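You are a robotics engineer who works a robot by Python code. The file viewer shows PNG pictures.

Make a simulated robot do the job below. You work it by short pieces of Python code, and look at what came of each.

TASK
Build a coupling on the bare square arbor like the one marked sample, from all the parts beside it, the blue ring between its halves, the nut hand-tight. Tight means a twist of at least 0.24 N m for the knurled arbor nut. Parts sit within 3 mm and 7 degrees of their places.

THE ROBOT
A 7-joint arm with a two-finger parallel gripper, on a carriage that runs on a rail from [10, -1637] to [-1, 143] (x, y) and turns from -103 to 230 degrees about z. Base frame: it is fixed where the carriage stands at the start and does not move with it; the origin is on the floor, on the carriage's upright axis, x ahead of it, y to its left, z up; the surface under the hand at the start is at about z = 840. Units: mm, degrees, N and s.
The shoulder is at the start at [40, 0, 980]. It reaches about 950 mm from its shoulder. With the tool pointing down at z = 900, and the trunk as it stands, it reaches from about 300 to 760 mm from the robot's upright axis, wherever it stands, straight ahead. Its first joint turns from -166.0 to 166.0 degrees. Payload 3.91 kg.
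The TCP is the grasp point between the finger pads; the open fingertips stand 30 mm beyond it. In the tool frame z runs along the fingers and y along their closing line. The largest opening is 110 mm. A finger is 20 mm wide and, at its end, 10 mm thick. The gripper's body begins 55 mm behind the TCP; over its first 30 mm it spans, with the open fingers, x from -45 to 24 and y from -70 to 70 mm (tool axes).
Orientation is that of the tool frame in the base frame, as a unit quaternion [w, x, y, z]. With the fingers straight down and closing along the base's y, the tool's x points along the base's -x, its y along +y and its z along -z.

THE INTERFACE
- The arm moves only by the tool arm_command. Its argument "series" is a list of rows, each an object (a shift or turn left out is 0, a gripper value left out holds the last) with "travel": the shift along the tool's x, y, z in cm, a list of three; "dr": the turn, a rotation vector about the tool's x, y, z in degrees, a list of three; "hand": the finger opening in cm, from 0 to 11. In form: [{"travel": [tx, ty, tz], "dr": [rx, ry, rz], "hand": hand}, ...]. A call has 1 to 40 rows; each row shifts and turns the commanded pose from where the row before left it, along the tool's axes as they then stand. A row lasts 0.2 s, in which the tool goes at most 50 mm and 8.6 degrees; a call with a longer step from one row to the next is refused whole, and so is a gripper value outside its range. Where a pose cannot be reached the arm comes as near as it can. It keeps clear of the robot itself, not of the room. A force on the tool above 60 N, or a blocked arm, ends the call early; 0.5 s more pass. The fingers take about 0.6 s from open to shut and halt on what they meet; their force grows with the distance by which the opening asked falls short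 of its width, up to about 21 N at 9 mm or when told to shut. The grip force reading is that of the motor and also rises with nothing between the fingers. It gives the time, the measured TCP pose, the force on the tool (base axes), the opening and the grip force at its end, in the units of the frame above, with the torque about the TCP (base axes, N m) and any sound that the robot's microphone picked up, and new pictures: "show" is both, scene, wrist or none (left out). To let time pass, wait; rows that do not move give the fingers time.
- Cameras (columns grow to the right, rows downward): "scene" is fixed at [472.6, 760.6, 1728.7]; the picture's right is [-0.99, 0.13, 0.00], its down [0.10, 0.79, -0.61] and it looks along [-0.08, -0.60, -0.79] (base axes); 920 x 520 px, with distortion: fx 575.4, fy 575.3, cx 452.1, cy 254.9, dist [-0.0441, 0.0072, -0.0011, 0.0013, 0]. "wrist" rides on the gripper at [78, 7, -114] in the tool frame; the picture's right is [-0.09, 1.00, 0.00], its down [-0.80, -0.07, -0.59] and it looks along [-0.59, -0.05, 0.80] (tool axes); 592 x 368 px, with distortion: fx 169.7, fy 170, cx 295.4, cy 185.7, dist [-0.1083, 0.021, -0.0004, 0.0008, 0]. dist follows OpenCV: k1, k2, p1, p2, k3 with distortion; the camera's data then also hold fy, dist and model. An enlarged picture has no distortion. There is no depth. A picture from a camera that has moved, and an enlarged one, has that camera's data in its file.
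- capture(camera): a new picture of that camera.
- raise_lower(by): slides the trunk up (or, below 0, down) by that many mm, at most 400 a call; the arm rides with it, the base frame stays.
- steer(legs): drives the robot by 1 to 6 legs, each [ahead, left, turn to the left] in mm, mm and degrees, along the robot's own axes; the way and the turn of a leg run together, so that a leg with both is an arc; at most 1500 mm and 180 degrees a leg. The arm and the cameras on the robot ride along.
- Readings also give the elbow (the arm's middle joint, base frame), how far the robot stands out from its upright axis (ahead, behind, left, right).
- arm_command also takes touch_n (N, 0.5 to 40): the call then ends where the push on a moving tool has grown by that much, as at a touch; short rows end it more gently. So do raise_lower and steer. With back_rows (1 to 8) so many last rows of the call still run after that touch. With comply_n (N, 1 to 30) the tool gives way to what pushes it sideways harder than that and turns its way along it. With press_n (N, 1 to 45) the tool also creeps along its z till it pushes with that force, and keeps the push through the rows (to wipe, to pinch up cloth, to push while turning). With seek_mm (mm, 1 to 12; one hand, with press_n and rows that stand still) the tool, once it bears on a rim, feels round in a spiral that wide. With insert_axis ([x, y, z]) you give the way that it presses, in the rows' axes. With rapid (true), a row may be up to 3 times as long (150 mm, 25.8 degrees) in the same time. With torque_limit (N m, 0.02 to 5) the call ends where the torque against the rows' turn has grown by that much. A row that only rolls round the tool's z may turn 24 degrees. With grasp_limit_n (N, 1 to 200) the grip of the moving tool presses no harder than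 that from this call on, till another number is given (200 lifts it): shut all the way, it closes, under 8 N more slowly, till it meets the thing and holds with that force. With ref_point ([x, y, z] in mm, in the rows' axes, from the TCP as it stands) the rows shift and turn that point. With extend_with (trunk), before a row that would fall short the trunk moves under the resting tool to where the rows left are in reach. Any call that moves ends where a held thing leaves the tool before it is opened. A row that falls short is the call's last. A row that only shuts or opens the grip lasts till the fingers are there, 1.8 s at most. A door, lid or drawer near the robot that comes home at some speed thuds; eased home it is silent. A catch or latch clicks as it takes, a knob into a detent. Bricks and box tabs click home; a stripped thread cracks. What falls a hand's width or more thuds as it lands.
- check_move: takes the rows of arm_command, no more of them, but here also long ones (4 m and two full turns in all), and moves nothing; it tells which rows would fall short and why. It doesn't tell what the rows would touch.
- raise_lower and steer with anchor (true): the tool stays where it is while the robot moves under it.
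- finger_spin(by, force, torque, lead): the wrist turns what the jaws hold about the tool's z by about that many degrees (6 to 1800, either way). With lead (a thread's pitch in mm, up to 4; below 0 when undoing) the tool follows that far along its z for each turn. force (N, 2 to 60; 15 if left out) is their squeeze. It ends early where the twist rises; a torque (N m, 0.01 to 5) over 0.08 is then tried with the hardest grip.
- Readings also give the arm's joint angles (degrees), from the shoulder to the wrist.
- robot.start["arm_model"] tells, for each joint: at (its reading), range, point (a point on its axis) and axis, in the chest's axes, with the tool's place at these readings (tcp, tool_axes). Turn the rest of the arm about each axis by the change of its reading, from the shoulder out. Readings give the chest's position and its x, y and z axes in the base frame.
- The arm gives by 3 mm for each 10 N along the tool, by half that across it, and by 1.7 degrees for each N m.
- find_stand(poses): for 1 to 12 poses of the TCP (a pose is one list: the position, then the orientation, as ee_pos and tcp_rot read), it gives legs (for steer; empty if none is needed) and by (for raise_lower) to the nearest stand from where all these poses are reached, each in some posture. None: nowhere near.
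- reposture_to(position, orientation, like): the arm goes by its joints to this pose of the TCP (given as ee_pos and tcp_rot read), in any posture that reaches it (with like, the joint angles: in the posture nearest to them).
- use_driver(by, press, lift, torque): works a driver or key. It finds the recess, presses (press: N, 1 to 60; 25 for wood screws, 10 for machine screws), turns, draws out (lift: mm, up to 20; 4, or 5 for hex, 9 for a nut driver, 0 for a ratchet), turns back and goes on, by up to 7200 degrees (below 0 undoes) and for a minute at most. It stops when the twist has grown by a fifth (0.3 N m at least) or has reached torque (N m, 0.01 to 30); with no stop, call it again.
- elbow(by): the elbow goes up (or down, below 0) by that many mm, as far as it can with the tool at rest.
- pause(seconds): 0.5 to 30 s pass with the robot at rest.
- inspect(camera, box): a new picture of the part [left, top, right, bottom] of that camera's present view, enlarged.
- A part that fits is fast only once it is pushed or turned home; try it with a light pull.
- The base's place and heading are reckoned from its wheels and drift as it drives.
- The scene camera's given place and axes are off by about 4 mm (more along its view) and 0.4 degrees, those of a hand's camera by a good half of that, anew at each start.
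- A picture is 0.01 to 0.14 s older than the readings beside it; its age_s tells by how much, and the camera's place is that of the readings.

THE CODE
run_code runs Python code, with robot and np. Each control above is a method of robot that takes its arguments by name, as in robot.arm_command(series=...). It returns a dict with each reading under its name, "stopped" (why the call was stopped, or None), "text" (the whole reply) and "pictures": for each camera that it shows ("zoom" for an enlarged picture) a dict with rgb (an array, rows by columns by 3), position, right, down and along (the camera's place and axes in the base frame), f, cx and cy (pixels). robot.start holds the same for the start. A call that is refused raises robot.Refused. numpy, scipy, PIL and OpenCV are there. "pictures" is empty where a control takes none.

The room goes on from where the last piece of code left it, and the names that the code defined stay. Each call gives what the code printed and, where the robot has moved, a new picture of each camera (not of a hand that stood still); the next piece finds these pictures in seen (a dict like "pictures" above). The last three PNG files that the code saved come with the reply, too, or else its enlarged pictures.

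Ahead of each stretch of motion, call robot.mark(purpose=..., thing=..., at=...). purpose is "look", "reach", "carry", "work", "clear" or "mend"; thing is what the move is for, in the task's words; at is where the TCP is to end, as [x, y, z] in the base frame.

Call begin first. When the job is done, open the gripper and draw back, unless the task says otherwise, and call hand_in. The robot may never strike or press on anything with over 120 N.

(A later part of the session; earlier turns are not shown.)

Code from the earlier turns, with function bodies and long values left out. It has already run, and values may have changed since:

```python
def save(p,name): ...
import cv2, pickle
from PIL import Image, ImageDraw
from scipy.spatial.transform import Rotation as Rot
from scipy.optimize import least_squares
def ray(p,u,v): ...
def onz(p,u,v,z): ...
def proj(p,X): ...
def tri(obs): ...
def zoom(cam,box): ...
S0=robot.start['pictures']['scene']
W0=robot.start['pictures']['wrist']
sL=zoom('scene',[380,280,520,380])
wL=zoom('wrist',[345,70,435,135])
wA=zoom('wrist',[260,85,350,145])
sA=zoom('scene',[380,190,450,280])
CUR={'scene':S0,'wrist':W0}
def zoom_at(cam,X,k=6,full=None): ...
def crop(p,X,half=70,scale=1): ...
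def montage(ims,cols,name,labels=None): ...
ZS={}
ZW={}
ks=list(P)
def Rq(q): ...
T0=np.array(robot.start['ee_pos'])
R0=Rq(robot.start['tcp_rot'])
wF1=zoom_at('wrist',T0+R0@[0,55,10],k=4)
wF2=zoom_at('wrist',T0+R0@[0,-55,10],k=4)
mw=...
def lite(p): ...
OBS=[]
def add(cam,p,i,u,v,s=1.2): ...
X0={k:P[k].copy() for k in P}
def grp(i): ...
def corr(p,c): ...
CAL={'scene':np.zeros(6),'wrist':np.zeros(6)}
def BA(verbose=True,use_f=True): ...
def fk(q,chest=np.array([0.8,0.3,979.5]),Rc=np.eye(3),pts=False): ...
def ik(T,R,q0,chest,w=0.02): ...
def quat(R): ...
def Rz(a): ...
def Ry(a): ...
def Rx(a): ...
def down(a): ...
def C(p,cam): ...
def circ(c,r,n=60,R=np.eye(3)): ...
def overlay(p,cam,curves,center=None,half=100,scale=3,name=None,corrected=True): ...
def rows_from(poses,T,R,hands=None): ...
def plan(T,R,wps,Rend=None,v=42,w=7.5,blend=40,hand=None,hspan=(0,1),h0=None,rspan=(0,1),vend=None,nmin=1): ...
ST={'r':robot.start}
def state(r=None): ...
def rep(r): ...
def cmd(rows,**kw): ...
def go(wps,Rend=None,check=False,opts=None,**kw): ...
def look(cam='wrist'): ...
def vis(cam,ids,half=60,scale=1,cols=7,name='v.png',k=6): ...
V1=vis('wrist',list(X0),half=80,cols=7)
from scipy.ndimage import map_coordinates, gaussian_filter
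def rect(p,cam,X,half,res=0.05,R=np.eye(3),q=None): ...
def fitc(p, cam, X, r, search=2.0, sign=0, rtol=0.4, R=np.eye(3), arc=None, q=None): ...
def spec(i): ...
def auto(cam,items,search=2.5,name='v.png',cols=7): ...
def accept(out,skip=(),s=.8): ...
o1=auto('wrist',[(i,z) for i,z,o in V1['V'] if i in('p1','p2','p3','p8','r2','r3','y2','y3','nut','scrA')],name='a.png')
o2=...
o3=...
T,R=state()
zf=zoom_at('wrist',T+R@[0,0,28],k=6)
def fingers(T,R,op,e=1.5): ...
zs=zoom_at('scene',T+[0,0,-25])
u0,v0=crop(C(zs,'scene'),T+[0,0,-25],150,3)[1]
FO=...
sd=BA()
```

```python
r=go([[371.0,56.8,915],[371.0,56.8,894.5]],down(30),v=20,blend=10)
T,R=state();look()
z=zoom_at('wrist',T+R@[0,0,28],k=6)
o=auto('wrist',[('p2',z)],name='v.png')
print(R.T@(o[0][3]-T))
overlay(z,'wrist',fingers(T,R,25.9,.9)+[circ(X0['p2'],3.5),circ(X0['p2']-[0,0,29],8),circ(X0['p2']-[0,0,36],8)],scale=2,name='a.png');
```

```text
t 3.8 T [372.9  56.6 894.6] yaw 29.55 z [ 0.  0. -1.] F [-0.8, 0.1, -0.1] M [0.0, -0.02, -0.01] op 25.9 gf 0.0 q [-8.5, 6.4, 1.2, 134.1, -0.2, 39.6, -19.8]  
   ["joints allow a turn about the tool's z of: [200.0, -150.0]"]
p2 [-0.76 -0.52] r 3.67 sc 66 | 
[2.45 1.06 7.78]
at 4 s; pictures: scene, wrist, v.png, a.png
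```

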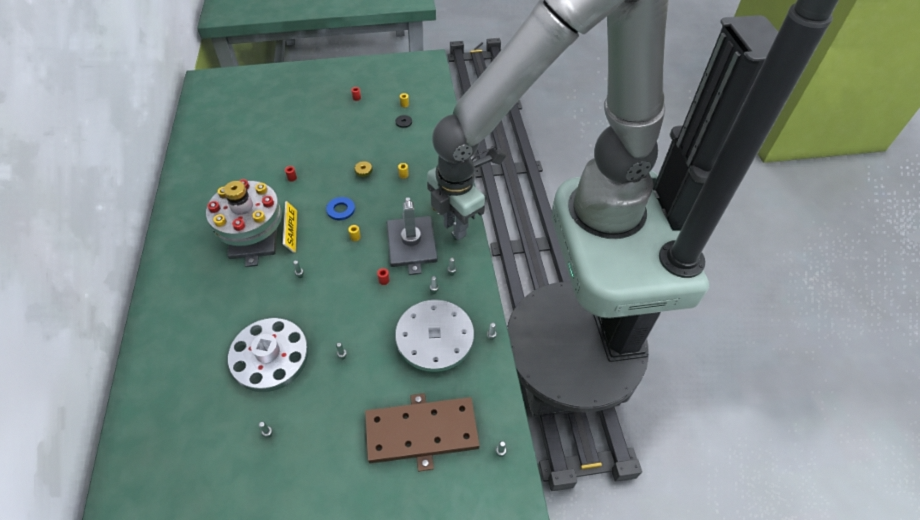

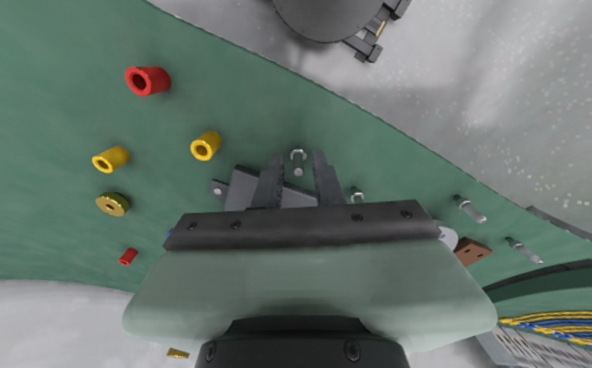

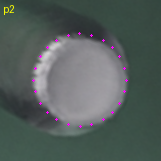

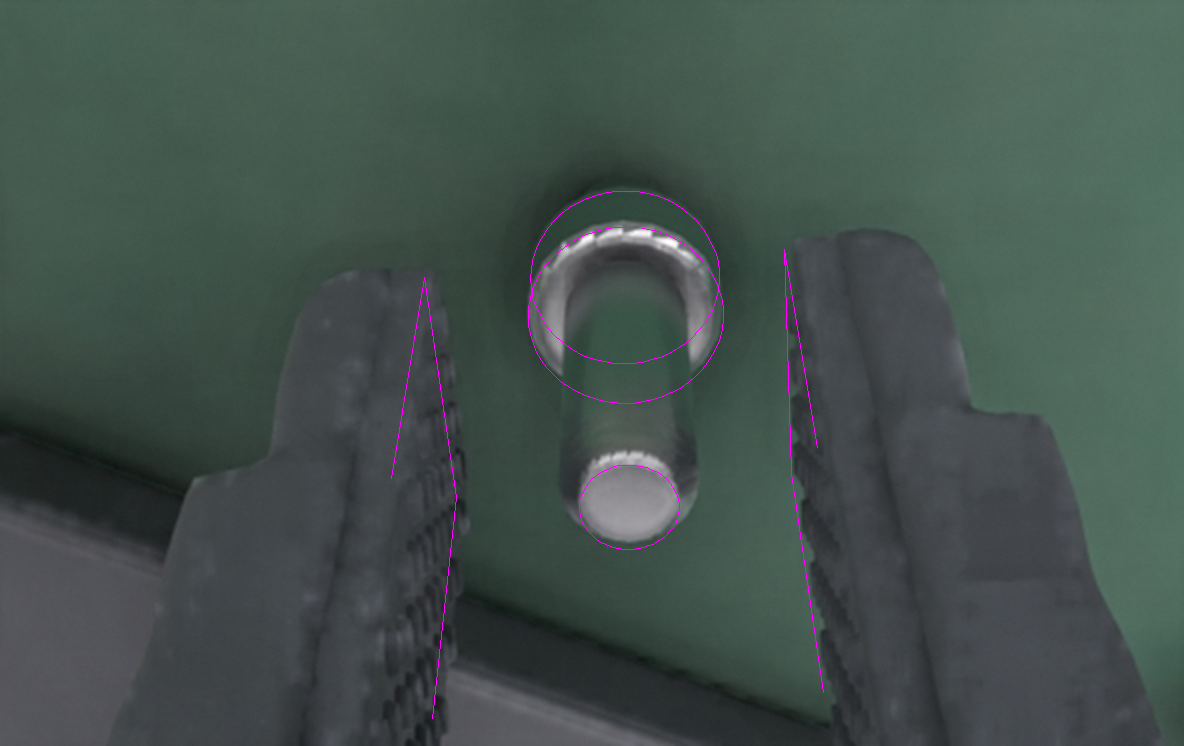

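```python
r2=robot.capture(camera='wrist');print(r2.keys());print(r2['text'])
def camtool(p,T,R): return R.T@(p['position']-T),R.T@p['right']*100,R.T@p['along']*100
print(camtool(W0,T0,R0));print(camtool(z,T,R));print(camtool(zf,FO[4][2],FO[4][3]));print(camtool(r2['pictures']['wrist'],T,R))
print(ST['r']['tcp_rot'],z['position'],r2['pictures']['wrist']['position'],z['cx'],z['cy'],z['f'],zf['cx'],zf['cy'],zf['f'])
```

```text
dict_keys(['stopped', 'text', 'taken', 'pictures'])
taken
(array([  77.1,    8.1, -114.1]), array([-9.  , 99.59,  0.13]), array([-59.18,  -5.45,  80.43]))
(array([  76.95,    6.6 , -113.7 ]), array([-8.49, 99.64, -0.06]), array([-59.14,  -4.99,  80.49]))
(array([  76.07,    5.23, -113.75]), array([-8.61, 99.63, -0.19]), array([-59.52,  -4.99,  80.19]))
(array([  76.95,    6.6 , -113.7 ]), array([-8.49, 99.64, -0.06]), array([-59.14,  -4.99,  80.49]))
[0.0, -0.255, 0.967, 0.0] [ 302.7   24.4 1008.3] [ 302.7   24.4 1008.3] 297.0 326.0 997.2 289.0 336.5 997.2
at 4 s; pictures: none, as the robot has not moved
```

```python
def visible(q,X,m=10):
    d=X-q['position']
    if d@q['along']/np.linalg.norm(d)<.45: return False
    u,v=proj(q,X)[0]
    if not(m<u<592-m and m<v<368-m): return False
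    if v>196+(420-u)*.045 and 120<u<490: return False
    return True
def survey(ids,search=2.5,name='v.png',minel=25):
    p=look('wrist');q=C(p,'wrist');it=[]
    for i in ids:
        d=q['position']-X0[i]
        if visible(q,X0[i]) and np.degrees(np.arcsin(d[2]/np.linalg.norm(d)))>minel: it.append((i,zoom_at('wrist',X0[i],full=q)))
    return auto('wrist',it,search=search,name=name)
o=survey([i for i in X0 if i!='nut'])
```

```text
p2 [-0.76 -0.62] r 3.66 sc 60 | r2 [-0.84  0.  ] r 10.06 sc 74 | y2 [-1.05 -0.17] r 10.08 sc 84 | y3 [-1.14  0.23] r 10.11 sc 107 |
at 4 s; pictures: v.png
```

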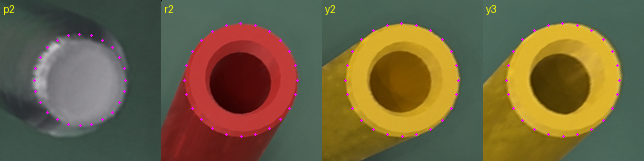

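```python
CTS=[]
def logct(p,T,R):
    CTS.append(np.r_[R.T@(p['position']-T),R.T@p['right'],R.T@p['along']])
logct(W0,T0,R0);logct(z,T,R);logct(zf,FO[4][2],FO[4][3])
rt=np.array([-.087,.996,0]);al=np.array([-.593,-.051,.804]);rt/=np.linalg.norm(rt);al-=rt*(al@rt);al/=np.linalg.norm(al)
CTN={'position':np.array([77.6,6.8,-113.9]),'right':rt,'along':al,'down':np.cross(al,rt)}
print(CTN)
def QT(p,c=None):
    q=dict(p);q.update(CTN);return corr(q,CAL['wrist'] if c is None else c)
def Tcam(p):
    M=np.stack([p['right'],p['down'],p['along']],1);U,_,Vt=np.linalg.svd(M);M=U@Vt
    R=M@np.stack([CTN['right'],CTN['down'],CTN['along']],1).T
    return np.array(p['position'])-R@CTN['position'],R
for cam,p,T_,R_,op,sg,xx,u,v in FO[:6]:
    print(op,sg,xx,onz(QT(p),u,v,29))
for p,s,n in((wF1,1,'a'),(wF2,-1,'b')):
    I=np.eye(3);q=QT(p)
    overlay(q,'wrist',fingers(np.zeros(3),I,110,.9),center=np.array([0,55*s,20.]),half=100,scale=4,corrected=False,name=n+'.png')
```

```text
{'position': array([  77.6,    6.8, -113.9]), 'right': array([-0.09,  1.  ,  0.  ]), 'along': array([-0.59, -0.05,  0.8 ]), 'down': array([-0.8 , -0.07, -0.59])}
110 1 10 [11.19 56.91 29.  ]
110 1 -10 [-8.2  56.58 29.  ]
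110 -1 10 [ 10.87 -55.43  29.  ]
110 -1 -10 [ -8.66 -55.36  29.  ]
25.9 1 10 [11.16 14.71 29.  ]
25.9 -1 10 [ 10.96 -12.86  29.  ]
at 4 s; pictures: a.png, b.png
```

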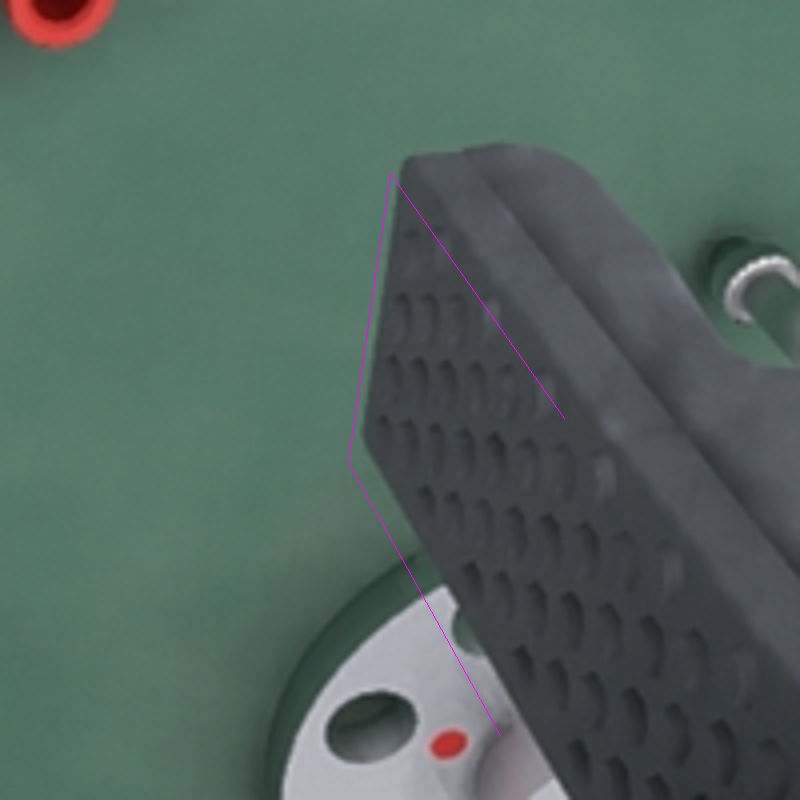

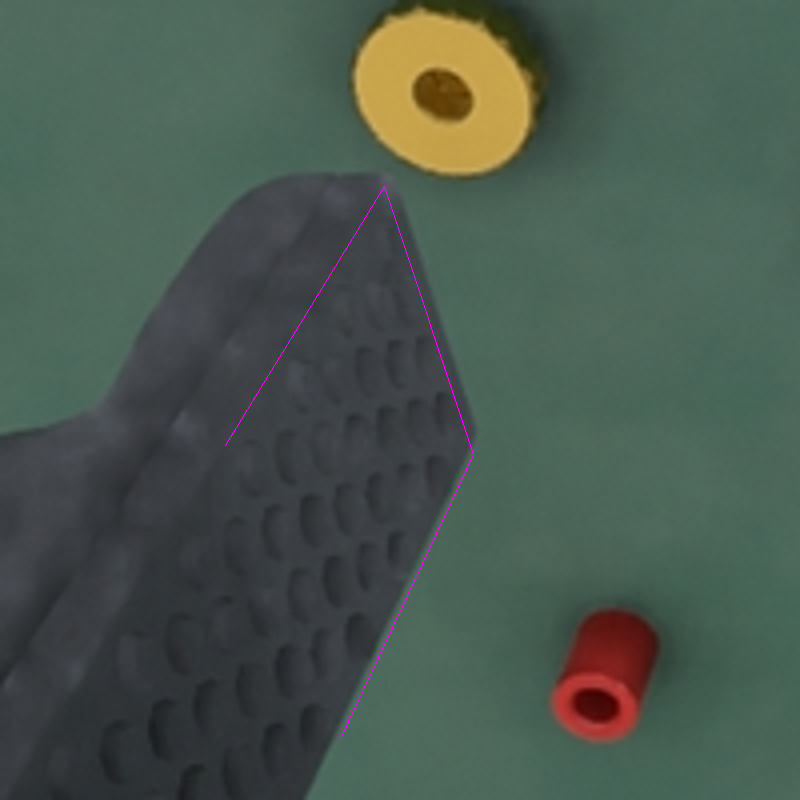

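```python
MN=np.stack([CTN['right'],CTN['down'],CTN['along']],1)
VIEWS=[]  # dict T,R (prior), d (6 perturbation), stand
STAND={0:np.zeros(3)};CURST=[0]
def newview(p,T,R):
    for j,v in enumerate(VIEWS):
        if np.allclose(v['key'],np.r_[p['position'],p['right']]): return j
    Tc,Rc=Tcam(p);Rm=Rc@Rot.from_rotvec(.4*Rot.from_matrix(Rc.T@R).as_rotvec()).as_matrix()
    VIEWS.append({'key':np.r_[p['position'],p['right']],'T':.6*Tc+.4*T,'R':Rm,'d':np.zeros(6),'st':CURST[0],'Tc':Tc,'Te':np.array(T)});return len(VIEWS)-1
def vid(p):
    for j,v in enumerate(VIEWS):
        if np.allclose(v['key'],np.r_[p['position'],p['right']]): return j
def vpose(j,d=None,st=None):
    v=VIEWS[j];d=v['d'] if d is None else d;s=STAND[v['st']] if st is None else st
    Z=Rz(s[2]);piv=np.array([450,100,0.])
    return Z@(v['T']+d[:3]-piv)+piv+[s[0],s[1],0],Z@Rot.from_rotvec(np.radians(d[3:])).as_matrix()@v['R']
newview(W0,T0,R0);newview(zf,FO[4][2],FO[4][3]);newview(z,T,R)
def C(p,cam):
    if cam=='scene': return corr(p,CAL['scene'])
    T,R=vpose(vid(p));q=QT(p)
    q['position']=T+R@q['position']
    for k in('right','down','along'): q[k]=R@q[k]
    return q
def look(cam='wrist'):
    CUR[cam]=robot.capture(camera=cam)['pictures'][cam]
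    if cam=='wrist': newview(CUR[cam],*state())
    return CUR[cam]
FW=[(p,op,sg,xx,u,v) for cam,p,T_,R_,op,sg,xx,u,v in FO[:6]]
FS=[(p,1,op,sg,xx,u,v) for cam,p,T_,R_,op,sg,xx,u,v in FO[8:11]]
FING=np.array([.9,29.3,9.6]);ZC={}
def nrm(p,u,v): return (u-p['cx'])/p['f'],(v-p['cy'])/p['f']
def BA(verbose=True):
    ids=sorted({o[2] for o in OBS});gs=sorted({grp(i) for i in ids if grp(i)})
    ow=[o for o in OBS if o[0]=='wrist'];os_=[o for o in OBS if o[0]=='scene']
    vw=np.array([vid(o[1]) for o in ow]);vs=sorted(set(vw)|{f[1] for f in FS});vw=np.array([vs.index(j) for j in vw]);sts=[s for s in STAND if s]
    pk=lambda L:(np.array([ids.index(o[2]) for o in L]),np.array([nrm(o[1],o[3],o[4]) for o in L]),np.array([o[1]['f']/o[5] for o in L])[:,None])
    iw,nw,ww=pk(ow);is_,ns,ws=pk(os_)
    x0=np.concatenate([CAL['scene'],CAL['wrist'],FING,[np.mean([X0[i][2] for i in ids if grp(i)==g]) for g in gs]]+[X0[i] for i in ids]+[VIEWS[j]['d'] for j in vs]+[STAND[s] for s in sts])
    n0=15+len(gs);n1=n0+3*len(ids);n2=n1+6*len(vs);gi=np.array([(j,gs.index(grp(i))) for j,i in enumerate(ids) if grp(i)]);z0=np.array([X0[i][2] for i in ids])
    def f(x,split=False):
        X=x[n0:n1].reshape(-1,3);D=x[n1:n2].reshape(-1,6);SS={0:np.zeros(3),**{s:x[n2+3*k:n2+3*k+3] for k,s in enumerate(sts)}}
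        qs=corr(S0,x[:6]);Ms=np.stack([qs['right'],qs['down'],qs['along']],1);qw=corr(CTN,x[6:12]);Mw=np.stack([qw['right'],qw['down'],qw['along']],1)
        ps=[vpose(j,D[k],SS[VIEWS[j]['st']]) for k,j in enumerate(vs)];TT=np.array([p[0] for p in ps]);RR=np.array([p[1] for p in ps])
        pr=lambda c:c[...,:2]/c[...,2:]
        rs=(pr((X[is_]-qs['position'])@Ms)-ns)*ws
        rw=(pr((np.einsum('ni,nij->nj',X[iw]-TT[vw],RR[vw])-qw['position'])@Mw)-nw)*ww
        if split: return rs,rw
        r=[rs.ravel(),rw.ravel()];fp=lambda op,sg,xx:np.array([np.sign(xx)*x[14],sg*(op/2+x[12]),x[13]])
        for p,op,sg,xx,u,v in FW: r.append((pr((fp(op,sg,xx)-qw['position'])@Mw)-nrm(p,u,v))*p['f']/1.5)
        for p,j,op,sg,xx,u,v in FS:
            k=vs.index(j);r.append((pr((TT[k]+RR[k]@fp(op,sg,xx)-qs['position'])@Ms)-nrm(p,u,v))*p['f']/2)
        r+=[x[:6]/[4,4,6,.4,.4,.4],x[6:12]/[2.5,2.5,3,.25,.25,.25],(x[12:15]-[1,29.5,9.6])/[1.5,.7,.7],(X[gi[:,0],2]-x[15+gi[:,1]])/.1,(X[:,2]-z0)/30,(D/[.6,.6,.4,.1,.1,.15]).ravel(),x[n2:]/np.tile([5,5,.5],len(sts))]
        return np.concatenate(r)
    s=least_squares(f,x0,loss='soft_l1',f_scale=2.);x=s.x
    CAL['scene']=x[:6];CAL['wrist']=x[6:12];FING[:]=x[12:15]
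    for j,i in enumerate(ids): X0[i]=x[n0+3*j:n0+3*j+3].copy()
    for k,j in enumerate(vs): VIEWS[j]['d']=x[n1+6*k:n1+6*k+6].copy()
    for k,s_ in enumerate(sts): STAND[s_]=x[n2+3*k:n2+3*k+3].copy()
    sd=np.sqrt(np.diag(np.linalg.inv(s.jac.T@s.jac)))
    if verbose:
        print('scene',x[:6],'wrist',x[6:12],sd[6:12]);print('fing',x[12:15],dict(zip(gs,x[15:n0].round(2).tolist())),STAND)
        rs,rw=f(x,True);print('rms',np.sqrt(np.mean(rs**2)).round(2),np.sqrt(np.mean(rw**2)).round(2),'big',[(o[0],o[2],np.round(r,1).tolist()) for o,r in zip(os_+ow,np.r_[rs,rw]) if np.abs(r).max()>2.5])
        for j in vs[-4:]: v=VIEWS[j];print(' view',j,vpose(j)[0],v['d'],'cam-',v['Tc']-v['T']-v['d'][:3],'ee-',v['Te']-v['T']-v['d'][:3])
def intool(X,j=None):
    T,R=vpose(len(VIEWS)-1 if j is None else j);return R.T@(np.array(X)-T)
BA()
o=survey([i for i in X0 if i!='nut']);accept(o,s=1.2);BA()
print(X0['p2'],intool(X0['p2']))
```

```text
scene [-2.3   2.69  0.56 -0.18  0.29  0.  ] wrist [-1.93 -0.21  3.97 -0.05 -0.17 -0.08] [0.37 0.53 0.76 0.11 0.13 0.12]
fing [ 0.81 29.28  9.65] {'bush': 866.24, 'h': 874.06, 'pin': 886.15} {0: array([0., 0., 0.])}
rms 0.12 0.18 big []
 view 0 [ 413.79   35.75 1221.88] [-0.03  0.1   0.    0.03  0.    0.03] cam- [0.18 0.28 0.05] ee- [-0.19 -0.65 -0.08]
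 view 1 [370.35  56.36 945.17] [-0.02 -0.13  0.02 -0.07 -0.05  0.03] cam- [0.94 0.06 0.01] ee- [-1.35  0.24 -0.07]
p2 [ 0.08 -0.18] r 3.67 sc 60 | r2 [-0.12  0.16] r 10.09 sc 71 | y2 [-0.32  0.02] r 10.09 sc 79 | y3 [-0.51  0.27] r 10.12 sc 109 | 
scene [-2.43  2.77  0.29 -0.18  0.29  0.01] wrist [-1.9  -0.2   3.92 -0.05 -0.18 -0.09] [0.35 0.53 0.75 0.11 0.12 0.12]
fing [ 0.82 29.29  9.65] {'bush': 866.03, 'h': 873.9, 'pin': 886.02} {0: array([0., 0., 0.])}
rms 0.14 0.18 big []
 view 0 [ 413.84   35.72 1221.88] [ 0.02  0.07  0.    0.04 -0.    0.02] cam- [0.13 0.31 0.05] ee- [-0.24 -0.62 -0.08]
 view 1 [370.38  56.32 945.07] [ 0.01 -0.17 -0.07 -0.06 -0.04  0.01] cam- [0.91 0.1  0.1 ] ee- [-1.38  0.28  0.03]
 view 2 [373.03  56.83 894.48] [-0.08  0.07  0.09 -0.02 -0.01  0.03] cam- [ 0.23  0.04 -0.23] ee- [-0.13 -0.23  0.12]
[372.    56.45 886.02] [1.08 0.18 8.46]
at 4 s; pictures: v.png
```

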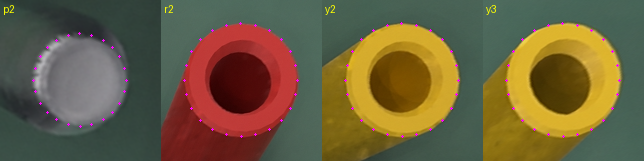

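```python
CM={'T':vpose(2)[0].copy(),'R':down(29.87),'ok':True}
def cmd(rows,**kw):
    r=robot.arm_command(series=rows,**kw);ST['r']=r;rep(r)
    T,R=CM['T'],CM['R']
    for w in rows:
        T=T+R@np.array(w.get('travel',[0,0,0]))*10;R=R@Rot.from_rotvec(np.radians(w.get('dr',[0,0,0]))).as_matrix()
    Te,Re=state();CM['T'],CM['R']=T,R
    e=Te-T;ea=np.degrees(Rot.from_matrix(Re@R.T).as_rotvec());print('   read-cmd',e,ea)
    if r['stopped'] or np.abs(e).max()>2.5 or 'press_n' in kw: CM['T']=Te;CM['ok']=False
    if np.abs(ea).max()>1.2: CM['R']=Re;print('   R reset')
    return r
def go(wps,Rend=None,check=False,opts=None,pre=(),post=(),**kw):
    T,R=CM['T'],CM['R'];poses,hands=plan(T,R,wps,Rend,**kw);rows=list(pre)+rows_from(poses,T,R,hands)+list(post)
    if check: print(len(rows),robot.check_move(series=rows)['text']);return
    return cmd(rows,**(opts or {}))
def look(cam='wrist'):
    CUR[cam]=robot.capture(camera=cam)['pictures'][cam]
    if cam=='wrist':
        n=len(VIEWS);j=newview(CUR[cam],*state())
        if j>=n:
            v=VIEWS[j];v['Tk']=CM['T'].copy()
            if CM['ok']: v['T']=.5*v['T']+.5*CM['T']
            v['R']=v['R']@Rot.from_rotvec(.5*Rot.from_matrix(v['R'].T@CM['R']).as_rotvec()).as_matrix()
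    return CUR[cam]
def sync():
    v=VIEWS[-1];CM['T']=v['T']+v['d'][:3];CM['ok']=True
def grip(h=0): return cmd([{'hand':h/10}])
robot.mark(purpose='reach',thing='pin',at=[373,56.8,894.5])
grip(0)
robot.mark(purpose='carry',thing='pin',at=[400.5,249,930])
h=X0['h1'];print(h)
r=go([[373,57,968],[h[0],h[1],968],[h[0],h[1],942]],down(60),blend=[30,20],rspan=(.2,.85))
look();zp=zoom_at('wrist',np.array([0,0,45.]),full=QT(CUR['wrist']))
def pinmodel(x,y,zt): return [circ([x,y,zt],3.5),circ([x,y,zt+29],7.7),circ([x,y,zt+36],8),circ([x,y,zt+47],3.6)]
overlay(QT(zp),'wrist',pinmodel(1.08,0,8.46),scale=2,corrected=False,name='a.png')
o=survey([i for i in X0 if i not in('nut','p2')])
```

```text
t 4.3 T [374.1  56.5 895.2] yaw 29.55 z [ 0.  0. -1.] F [-0.4, 0.3, -0.2] M [0.01, 0.0, 0.03] op 9.0 gf 21.4 q [-8.5, 6.4, 1.3, 134.0, -0.2, 39.6, -19.7]  
   ['mean force: [0.02, 0.43, 0.46]', "joints allow a turn about the tool's z of: [200.0, -150.0]"]
   read-cmd [ 1.07 -0.33  0.72] [ 0.    0.   -0.32]
[400.79 248.78 873.9 ]
t 6.5 T [400.5 251.  941.3] yaw 59.90 z [ 0. -0. -1.] F [0.9, 0.6, 0.1] M [0.0, -0.02, 0.03] op 8.9 gf 21.0 q [-22.7, 14.9, 14.0, 113.4, -4.7, 52.2, -20.9]  
   ["joints allow a turn about the tool's z of: [250.0, -200.0]"]
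   read-cmd [-0.29  2.22 -0.7 ] [-0.1  -0.06 -0.1 ]
p1 [-0.54 -0.23] r 3.19 sc 103 | p3 [-0.09 -0.14] r 3.53 sc 116 | p4 [-0.11 -0.14] r 3.56 sc 103 | p5 [-0.55  0.42] r 3.92 sc 68 | r1 [-0.49  0.13] r 10.11 sc 70 | y1 [-0.71  0.76] r 10.13 sc 136 | h0 [-0.38 -0.13] r 4.90 sc 91 | h1 [-0.42 -0.31] r 4.77 sc 34 | h2 [-0.34 -0.3 ] r 4.92 sc 48 | h3 [-0.52  0.52] r 4.56 sc 10 | h6 [-0.42 -0.13] r 4.93 sc 60 | h7 [-0.43 -0.15] r 4.92 sc 74 | scrA [-0.18  0.14] r 4.48 sc 128 |
at 7 s; pictures: scene, wrist, a.png, v.png
```

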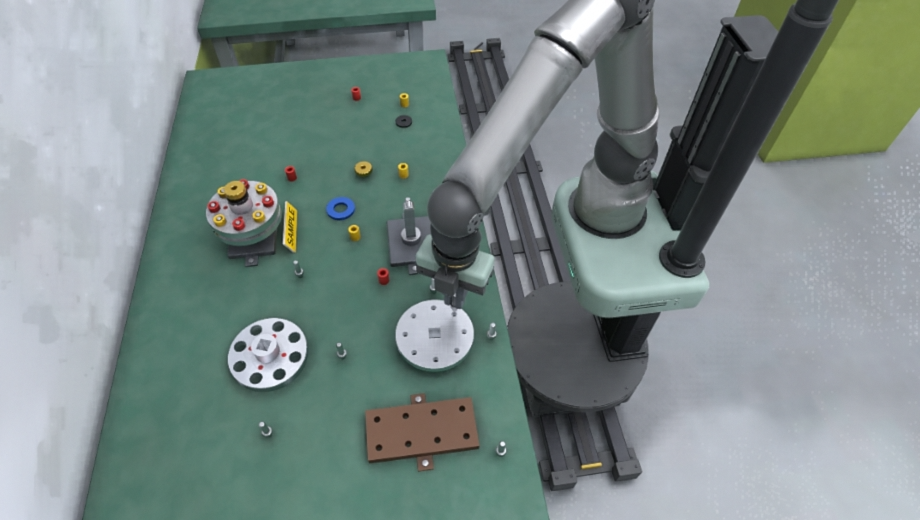

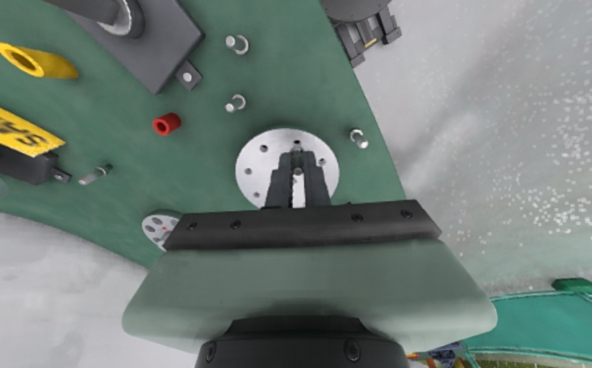

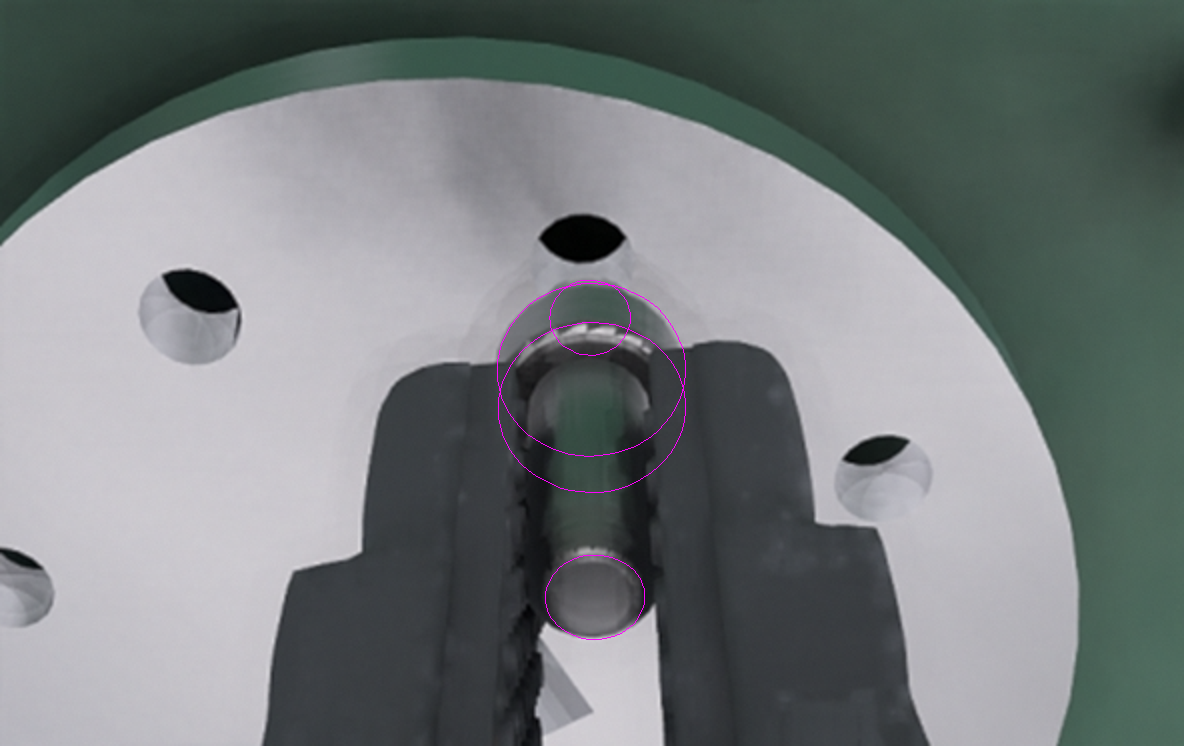

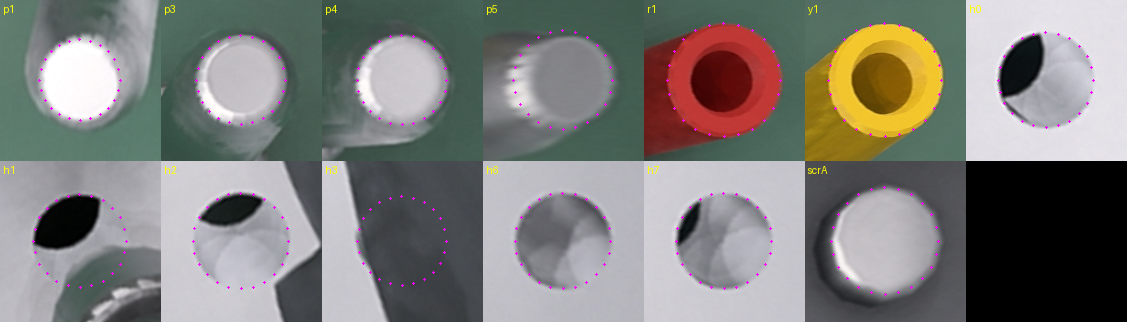

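```python
accept(o,skip=('h1','h3','p5'),s=1.2);BA();sync()
print('hole in tool',intool(X0['h1']),X0['h1'],'CM',CM['T'],VIEWS[-1]['Tk'])
q=QT(zp)
c,rr,sc=fitc(zp,'wrist',[1.08,0,8.46],3.5,search=1,sign=1,q=q);print('top',c,rr)
c,rr,sc=fitc(zp,'wrist',[1.08,0,8.46+36],8,search=1,arc=(-70,70),q=q,rtol=0);print('collar',c,rr)
hh=np.array([X0[f'h{i}'] for i in range(8)]);cL=hh.mean(0);print(cL,np.linalg.norm(hh-cL,axis=1),np.degrees(np.arctan2(*(hh-cL)[:,1::-1].T)))
look('scene');T,R=vpose(len(VIEWS)-1)
zs=zoom_at('scene',T+[0,0,-50])
overlay(zs,'scene',[T+c_@R.T for c_ in pinmodel(1.08,0,8.46)]+[circ(X0['h1'],4.85)],center=T+[0,0,-50],half=80,scale=5,name='b.png');
```

```text
scene [-1.97  2.77  0.67 -0.17  0.27 -0.01] wrist [-1.79 -0.13  3.98 -0.02 -0.22 -0.1 ] [0.31 0.51 0.72 0.1  0.11 0.1 ]
fing [ 0.81 29.29  9.65] {'bush': 865.95, 'h': 873.85, 'pin': 886.02} {0: array([0., 0., 0.])}
rms 0.15 0.2 big []
 view 0 [ 413.86   35.73 1221.85] [ 0.04  0.07 -0.03  0.05 -0.01  0.05] cam- [0.1  0.3  0.08] ee- [-0.26 -0.63 -0.05]
 view 1 [370.33  56.27 945.09] [-0.05 -0.22 -0.06 -0.04 -0.03  0.03] cam- [0.96 0.15 0.09] ee- [-1.33  0.33  0.01]
 view 2 [373.    56.76 894.43] [-0.12 -0.    0.04 -0.01 -0.    0.04] cam- [ 0.26  0.11 -0.18] ee- [-0.1  -0.16  0.17]
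 view 3 [400.47 250.04 941.86] [ 0.07  0.11  0.07 -0.04 -0.04 -0.07] cam- [-0.79  1.09 -0.09] ee- [ 0.03  0.96 -0.56]
hole in tool [ 1.06 -0.69 68.  ] [400.61 248.65 873.85] CM [400.47 250.04 941.86] [400.79 248.78 942.  ]
top [ 1.81 -0.13  8.46] 3.3728219954800007
collar [ 0.93 -0.3  44.46] 7.999212152742774
[438.46 281.18 873.85] [49.92 49.9  49.9  49.92 49.95 49.92 49.92 49.93] [ -94.32 -139.32  175.72  130.69   85.7    40.71   -4.33  -49.33]
at 7 s; pictures: b.png
```

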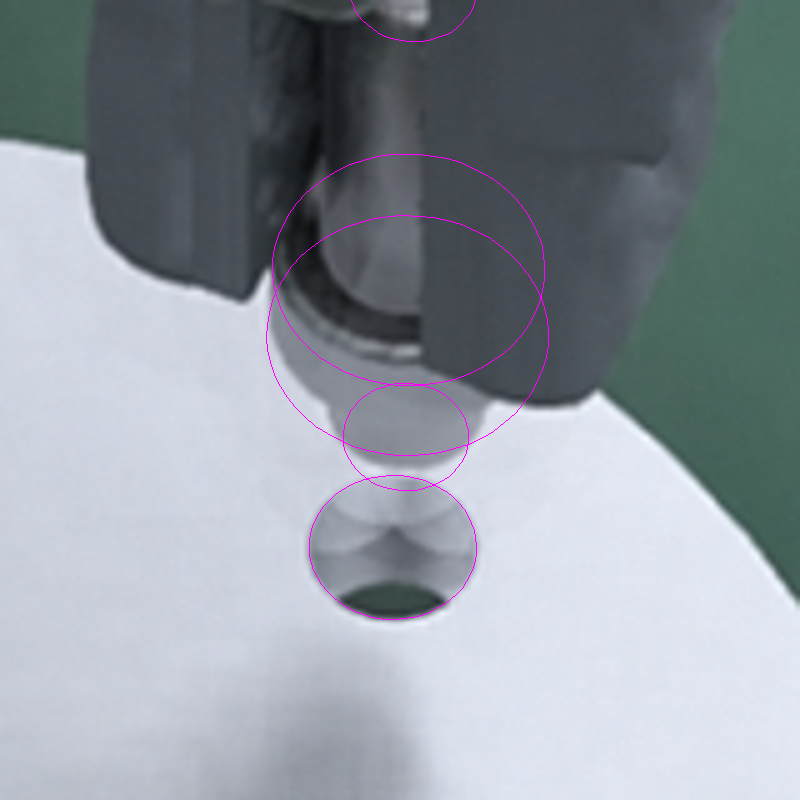

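```python
def mv(d,n=1,hand=None,**kw):
    rows=[{'travel':[float(x)/10/n for x in d]} for _ in range(n)]
    if hand is not None: rows[-1]['hand']=hand/10
    return cmd(rows,**kw)
mv([-0.4,-0.45,11.0],2)
o=survey(['p1','p3','p4','r1','h0','h2','h6','h7','scrA']);accept(o,s=1.2);BA();sync()
print('hole in tool',intool(X0['h1']))
look('scene');T,R=vpose(len(VIEWS)-1)
zs=zoom_at('scene',T+[0,0,-50])
a=overlay(zs,'scene',[circ(X0['h1'],4.85)],center=T+[0,0,-50],half=60,scale=5)
zp=zoom_at('wrist',np.array([0,0,45.]),full=QT(CUR['wrist']))
b=overlay(zp,'wrist',[circ(X0['h1'],4.85),circ(X0['h1']+[0,0,12],8)],center=T+[0,0,-45],half=60,scale=5)
montage([a,b],2,'a.png')
```

```text
t 7.4 T [401.1 248.5 930.9] yaw 59.90 z [ 0. -0. -1.] F [-0.6, -0.4, -0.4] M [0.01, 0.0, -0.02] op 8.9 gf 21.1 q [-22.7, 15.8, 13.8, 114.2, -5.1, 50.7, -20.7]  
   ["joints allow a turn about the tool's z of: [250.0, -200.0]"]
   read-cmd [ 0.04 -1.66  0.04] [-0.1  -0.06 -0.1 ]
p1 [0.16 0.97] r 3.19 sc 93 | p3 [0.48 0.91] r 3.54 sc 102 | p4 [0.45 0.94] r 3.57 sc 91 | r1 [0.27 1.15] r 10.12 sc 67 | h0 [0.29 0.97] r 4.91 sc 81 | h2 [0.27 1.  ] r 4.93 sc 26 | h6 [0.12 1.01] r 4.94 sc 62 | h7 [0.23 1.09] r 4.94 sc 68 | scrA [0.48 1.15] r 4.48 sc 129 | 
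scene [-2.08  2.8  -0.01 -0.18  0.27 -0.01] wrist [-1.75 -0.15  3.88 -0.03 -0.23 -0.09] [0.3  0.51 0.71 0.09 0.1  0.1 ]
fing [ 0.83 29.3   9.66] {'bush': 865.89, 'h': 873.82, 'pin': 886.01} {0: array([0., 0., 0.])}
rms 0.16 0.2 big []
 view 1 [370.37  56.41 945.08] [-0.   -0.09 -0.07 -0.03 -0.03  0.05] cam- [0.92 0.01 0.1 ] ee- [-1.37  0.19  0.02]
 view 2 [373.05  56.91 894.4 ] [-0.06  0.15  0.01 -0.   -0.    0.05] cam- [ 0.21 -0.04 -0.15] ee- [-0.15 -0.31  0.2 ]
 view 3 [400.56 250.28 941.86] [ 0.16  0.35  0.07 -0.03 -0.04 -0.05] cam- [-0.87  0.85 -0.09] ee- [-0.06  0.72 -0.56]
 view 4 [400.99 248.87 931.16] [-0.21 -0.65 -0.04 -0.03 -0.02 -0.08] cam- [0.5  0.28 0.83] ee- [ 0.11 -0.37 -0.26]
hole in tool [ 0.08  0.37 57.33]
at 7 s; pictures: scene, wrist, v.png, a.png
```

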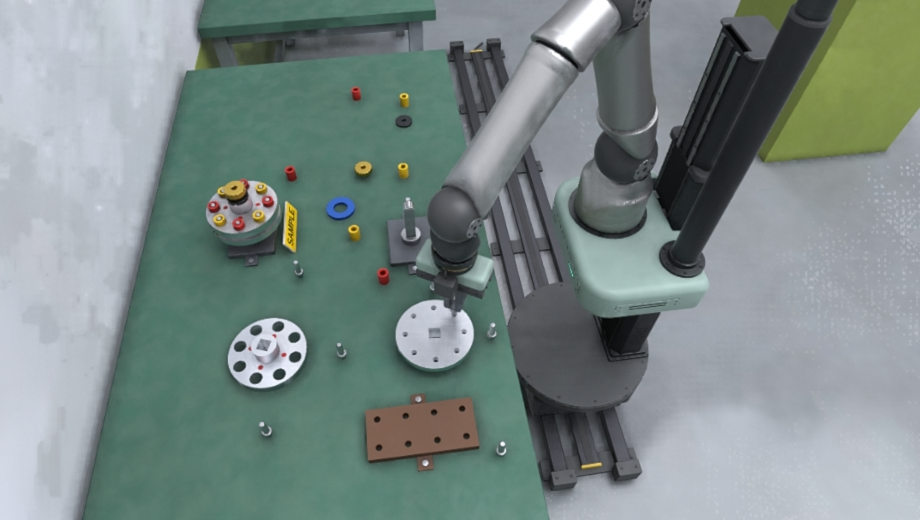

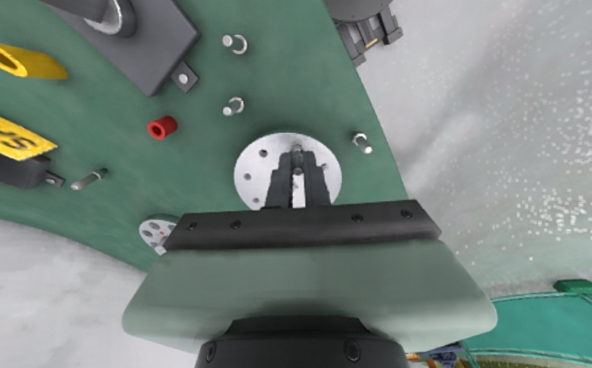

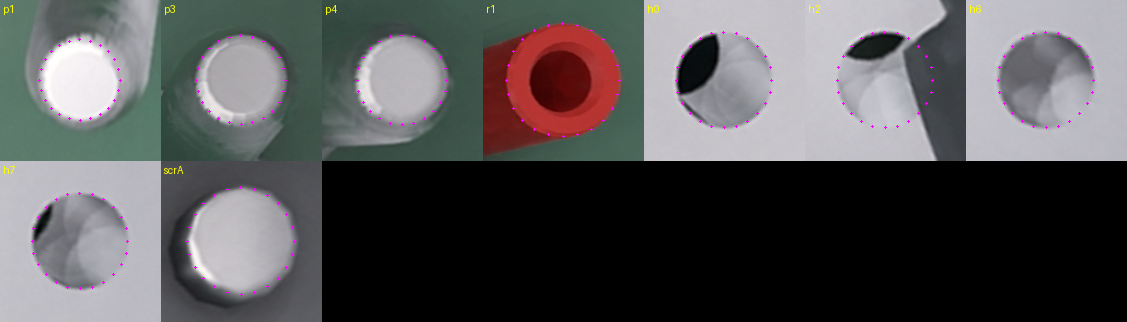

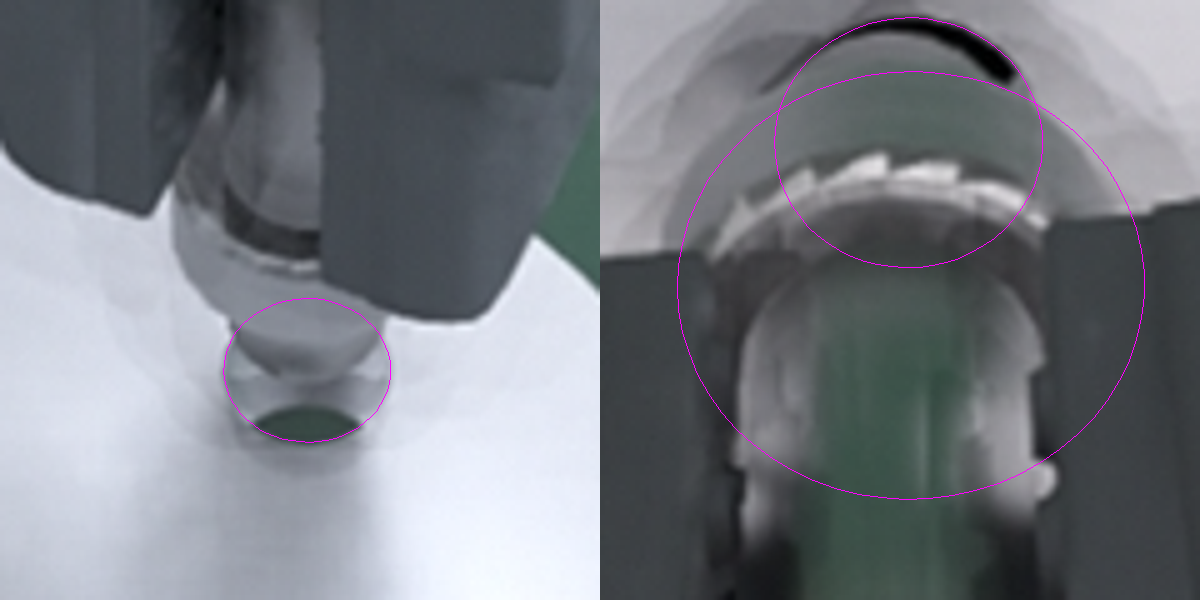

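```python
def sync(): pass
CM['T']=np.array([401.1,248.9,931.1]);CM['ok']=True
rows=[{'travel':[-.12,.055,.05]}]+[{'travel':[0,0,.15]}]*2+[{'travel':[0,0,.22]}]*4
r=cmd(rows,touch_n=3)
o=survey(['p1','p3','p4','r1','h0','h6','h7','scrA'])
look('scene');T,R=vpose(len(VIEWS)-1)
zs=zoom_at('scene',T+[0,0,-50])
a=overlay(zs,'scene',[circ(X0['h1'],8)],center=T+[0,0,-40],half=60,scale=5)
zp=zoom_at('wrist',np.array([0,0,45.]),full=QT(CUR['wrist']))
b=overlay(zp,'wrist',[circ(X0['h1'],8)],center=T+[0,0,-35],half=60,scale=5)
montage([a,b],2,'a.png')
```

```text
t 9.1 T [399.1 249.1 919.2] yaw 59.90 z [ 0. -0. -1.] F [0.3, -0.5, -0.7] M [-0.01, -0.01, 0.0] op 8.9 gf 21.2 q [-23.0, 16.9, 13.7, 114.9, -5.5, 48.8, -20.1]  
   ["joints allow a turn about the tool's z of: [250.0, -200.0]"]
   read-cmd [-2.12 -1.11  0.4 ] [-0.14 -0.21 -0.1 ]
p1 [-0.23 -0.5 ] r 3.20 sc 90 | p3 [ 0.08 -0.44] r 3.56 sc 103 | p4 [ 0.01 -0.4 ] r 3.58 sc 92 | r1 [-0.06 -0.24] r 10.13 sc 70 | h0 [-0.14 -0.42] r 4.92 sc 87 | h7 [-0.28 -0.48] r 4.93 sc 69 | scrA [ 0.07 -0.29] r 4.49 sc 122 |
at 9 s; pictures: scene, wrist, v.png, a.png
```

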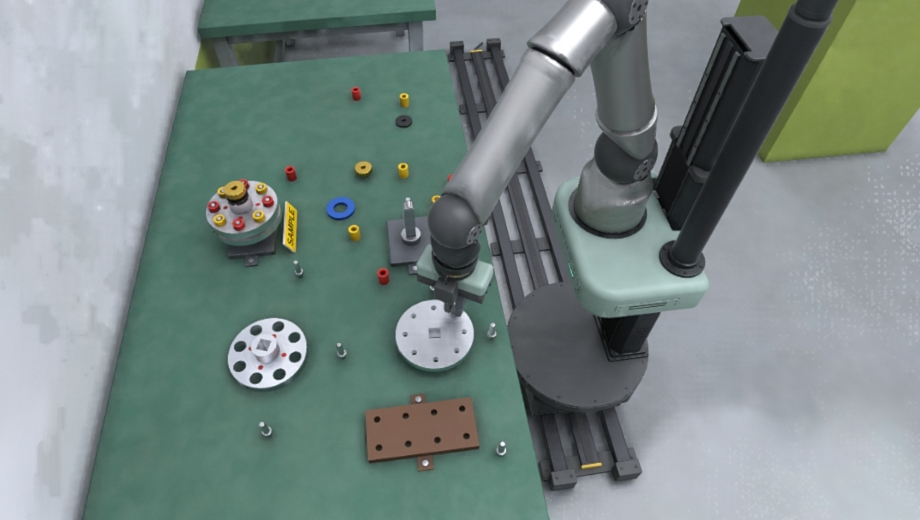

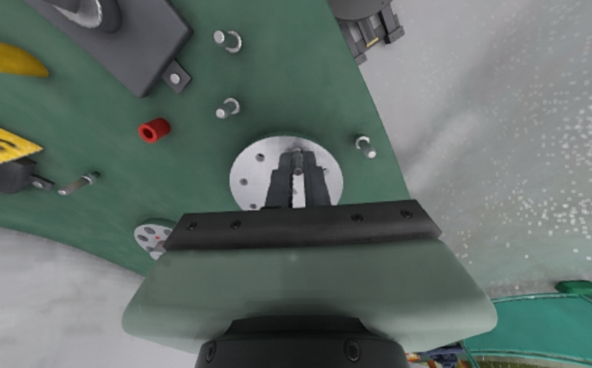

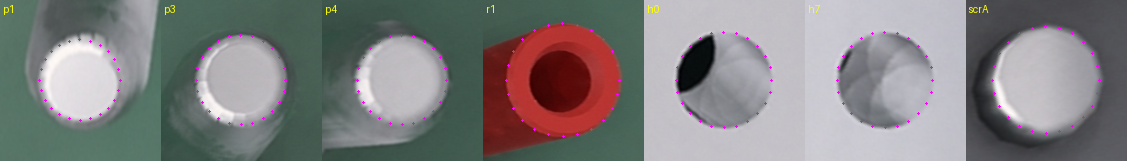

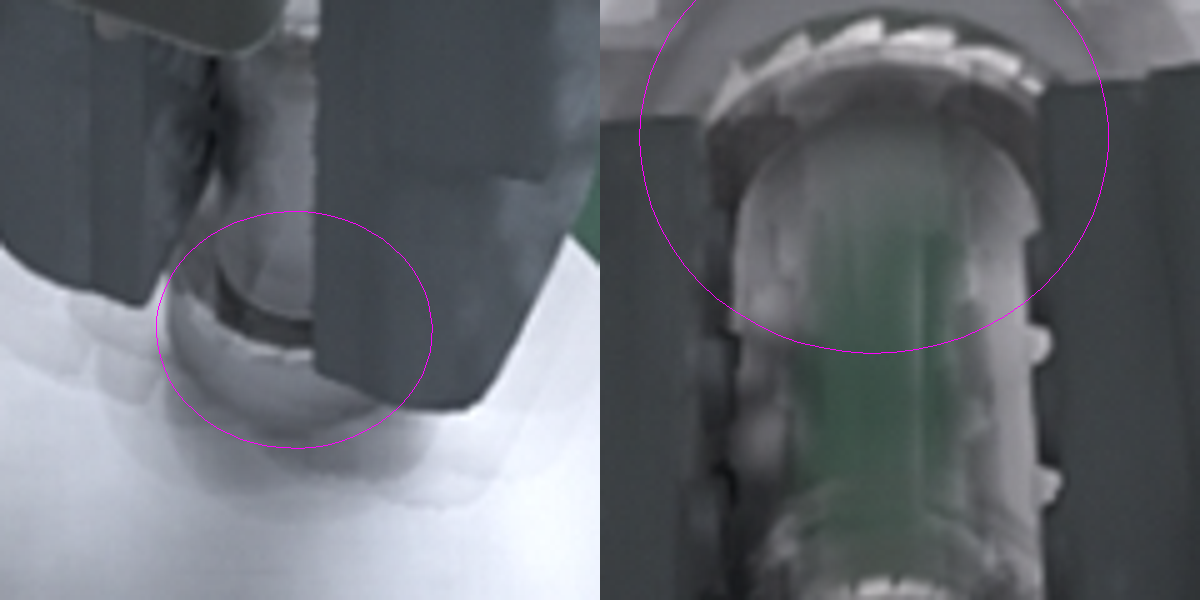

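```python
accept(o,s=1.2)
OBS[:]=OBS
robot.mark(purpose='clear',thing='pin',at=[401,250,950])
grip(24)
robot.mark(purpose='reach',thing='pin',at=[339.5,285.5,894.5])
p=X0['p1'];T=CM['T'];print(p)
r=go([[T[0],T[1],958],[p[0],p[1],958],[p[0],p[1],921]],down(90),blend=[15,20],rspan=(.25,.8),v=30)
X0['h1top']=X0['h1']+[0,0,36]
o=survey(['p1','p3','p4','r1','h0','h6','h7','h2','scrA','y2','r2']);
```

```text
t 9.7 T [399.1 249.1 919.2] yaw 59.90 z [ 0. -0. -1.] F [-0.5, 0.2, 0.2] M [0.01, -0.03, 0.03] op 23.6 gf 0.1 q [-23.0, 16.9, 13.7, 114.9, -5.5, 48.8, -20.1]  
   ['mean force: [0.33, 0.1, -0.27]', "joints allow a turn about the tool's z of: [250.0, -200.0]"]
   read-cmd [-2.12 -1.11  0.4 ] [-0.14 -0.21 -0.1 ]
[339.91 285.68 886.02]
t 12.2 T [339.8 285.1 921.7] yaw 90.00 z [ 0. -0. -1.] F [-0.3, -0.1, -0.2] M [-0.03, -0.02, 0.0] op 23.6 gf 0.1 q [-24.9, 13.8, 20.9, 119.5, -6.7, 47.7, -40.2]  
   ["joints allow a turn about the tool's z of: [220.0, -180.0]"]
   read-cmd [-0.11 -0.58  0.7 ] [-0.08 -0.08  0.  ]
p1 [0.05 1.11] r 2.98 sc 52 | p4 [0.42 0.73] r 3.58 sc 100 | h0 [0.02 0.84] r 4.93 sc 97 | h6 [-0.02  0.84] r 4.94 sc 67 | h7 [0.   0.79] r 4.94 sc 59 | h2 [0.01 0.8 ] r 4.91 sc 68 |
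at 12 s; pictures: scene, wrist, v.png
```

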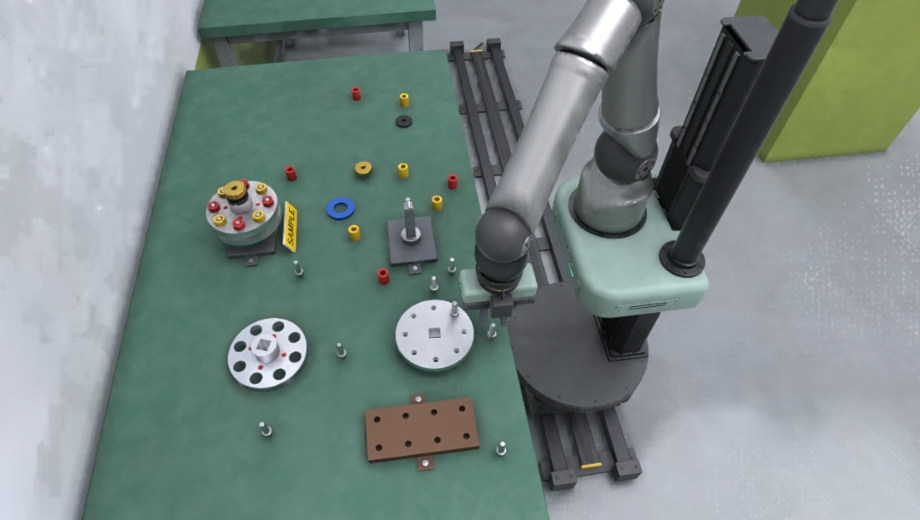

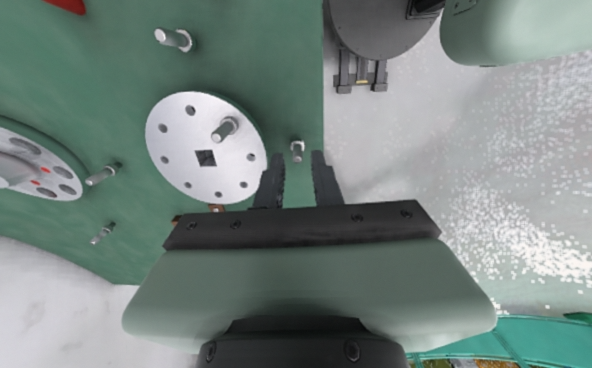

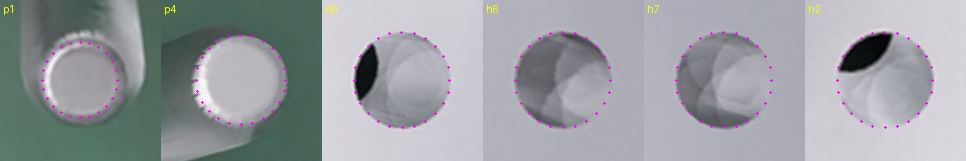

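```python
accept(o,s=1.2);o=survey(['h3','h4','h5']);accept(o,s=1.2);BA()
d=intool(X0['p1']);print('p1 tool',d,'CM',CM['T'])
def bias(): 
    v=VIEWS[-1];return vpose(len(VIEWS)-1)[0]-v['Tk']
print([ (vpose(j)[0]-VIEWS[j]['Tk']).round(2) for j in range(3,len(VIEWS))])
```

```text
h3 [0.08 0.79] r 4.93 sc 82 | h4 [-0.02  0.68] r 4.91 sc 99 | h5 [-0.01  0.7 ] r 4.92 sc 55 | 
scene [-2.1   2.81 -0.27 -0.18  0.28  0.  ] wrist [-1.67 -0.19  3.82 -0.04 -0.26 -0.07] [0.28 0.5  0.7  0.09 0.09 0.09]
fing [ 0.85 29.3   9.66] {'bush': 865.93, 'h': 873.78, 'pin': 886.08} {0: array([0., 0., 0.])}
rms 0.18 0.22 big []
 view 3 [400.57 250.32 941.87] [ 0.17  0.39  0.08 -0.04 -0.02 -0.03] cam- [-0.89  0.8  -0.11] ee- [-0.07  0.68 -0.57]
 view 4 [401.   248.92 931.17] [-0.2  -0.61 -0.03 -0.03 -0.   -0.06] cam- [0.49 0.24 0.81] ee- [ 0.1  -0.42 -0.27]
 view 5 [400.55 250.49 918.9 ] [ 0.12  0.47  0.08  0.   -0.01 -0.07] cam- [-0.54 -0.19 -0.3 ] ee- [-1.45 -1.39  0.3 ]
 view 6 [339.77 284.53 921.06] [-0.06 -0.69 -0.19  0.03 -0.04 -0.02] cam- [-0.04  0.02  0.3 ] ee- [0.03 0.57 0.64]
p1 tool [-1.23 -0.05 34.98] CM [339.91 285.68 921.  ]
[array([-0.22,  1.54, -0.13]), array([-0.06, -1.24,  0.32]), array([-0.67,  0.27,  0.1 ]), array([-0.13, -1.15,  0.06])]
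at 12 s; pictures: v.png
```

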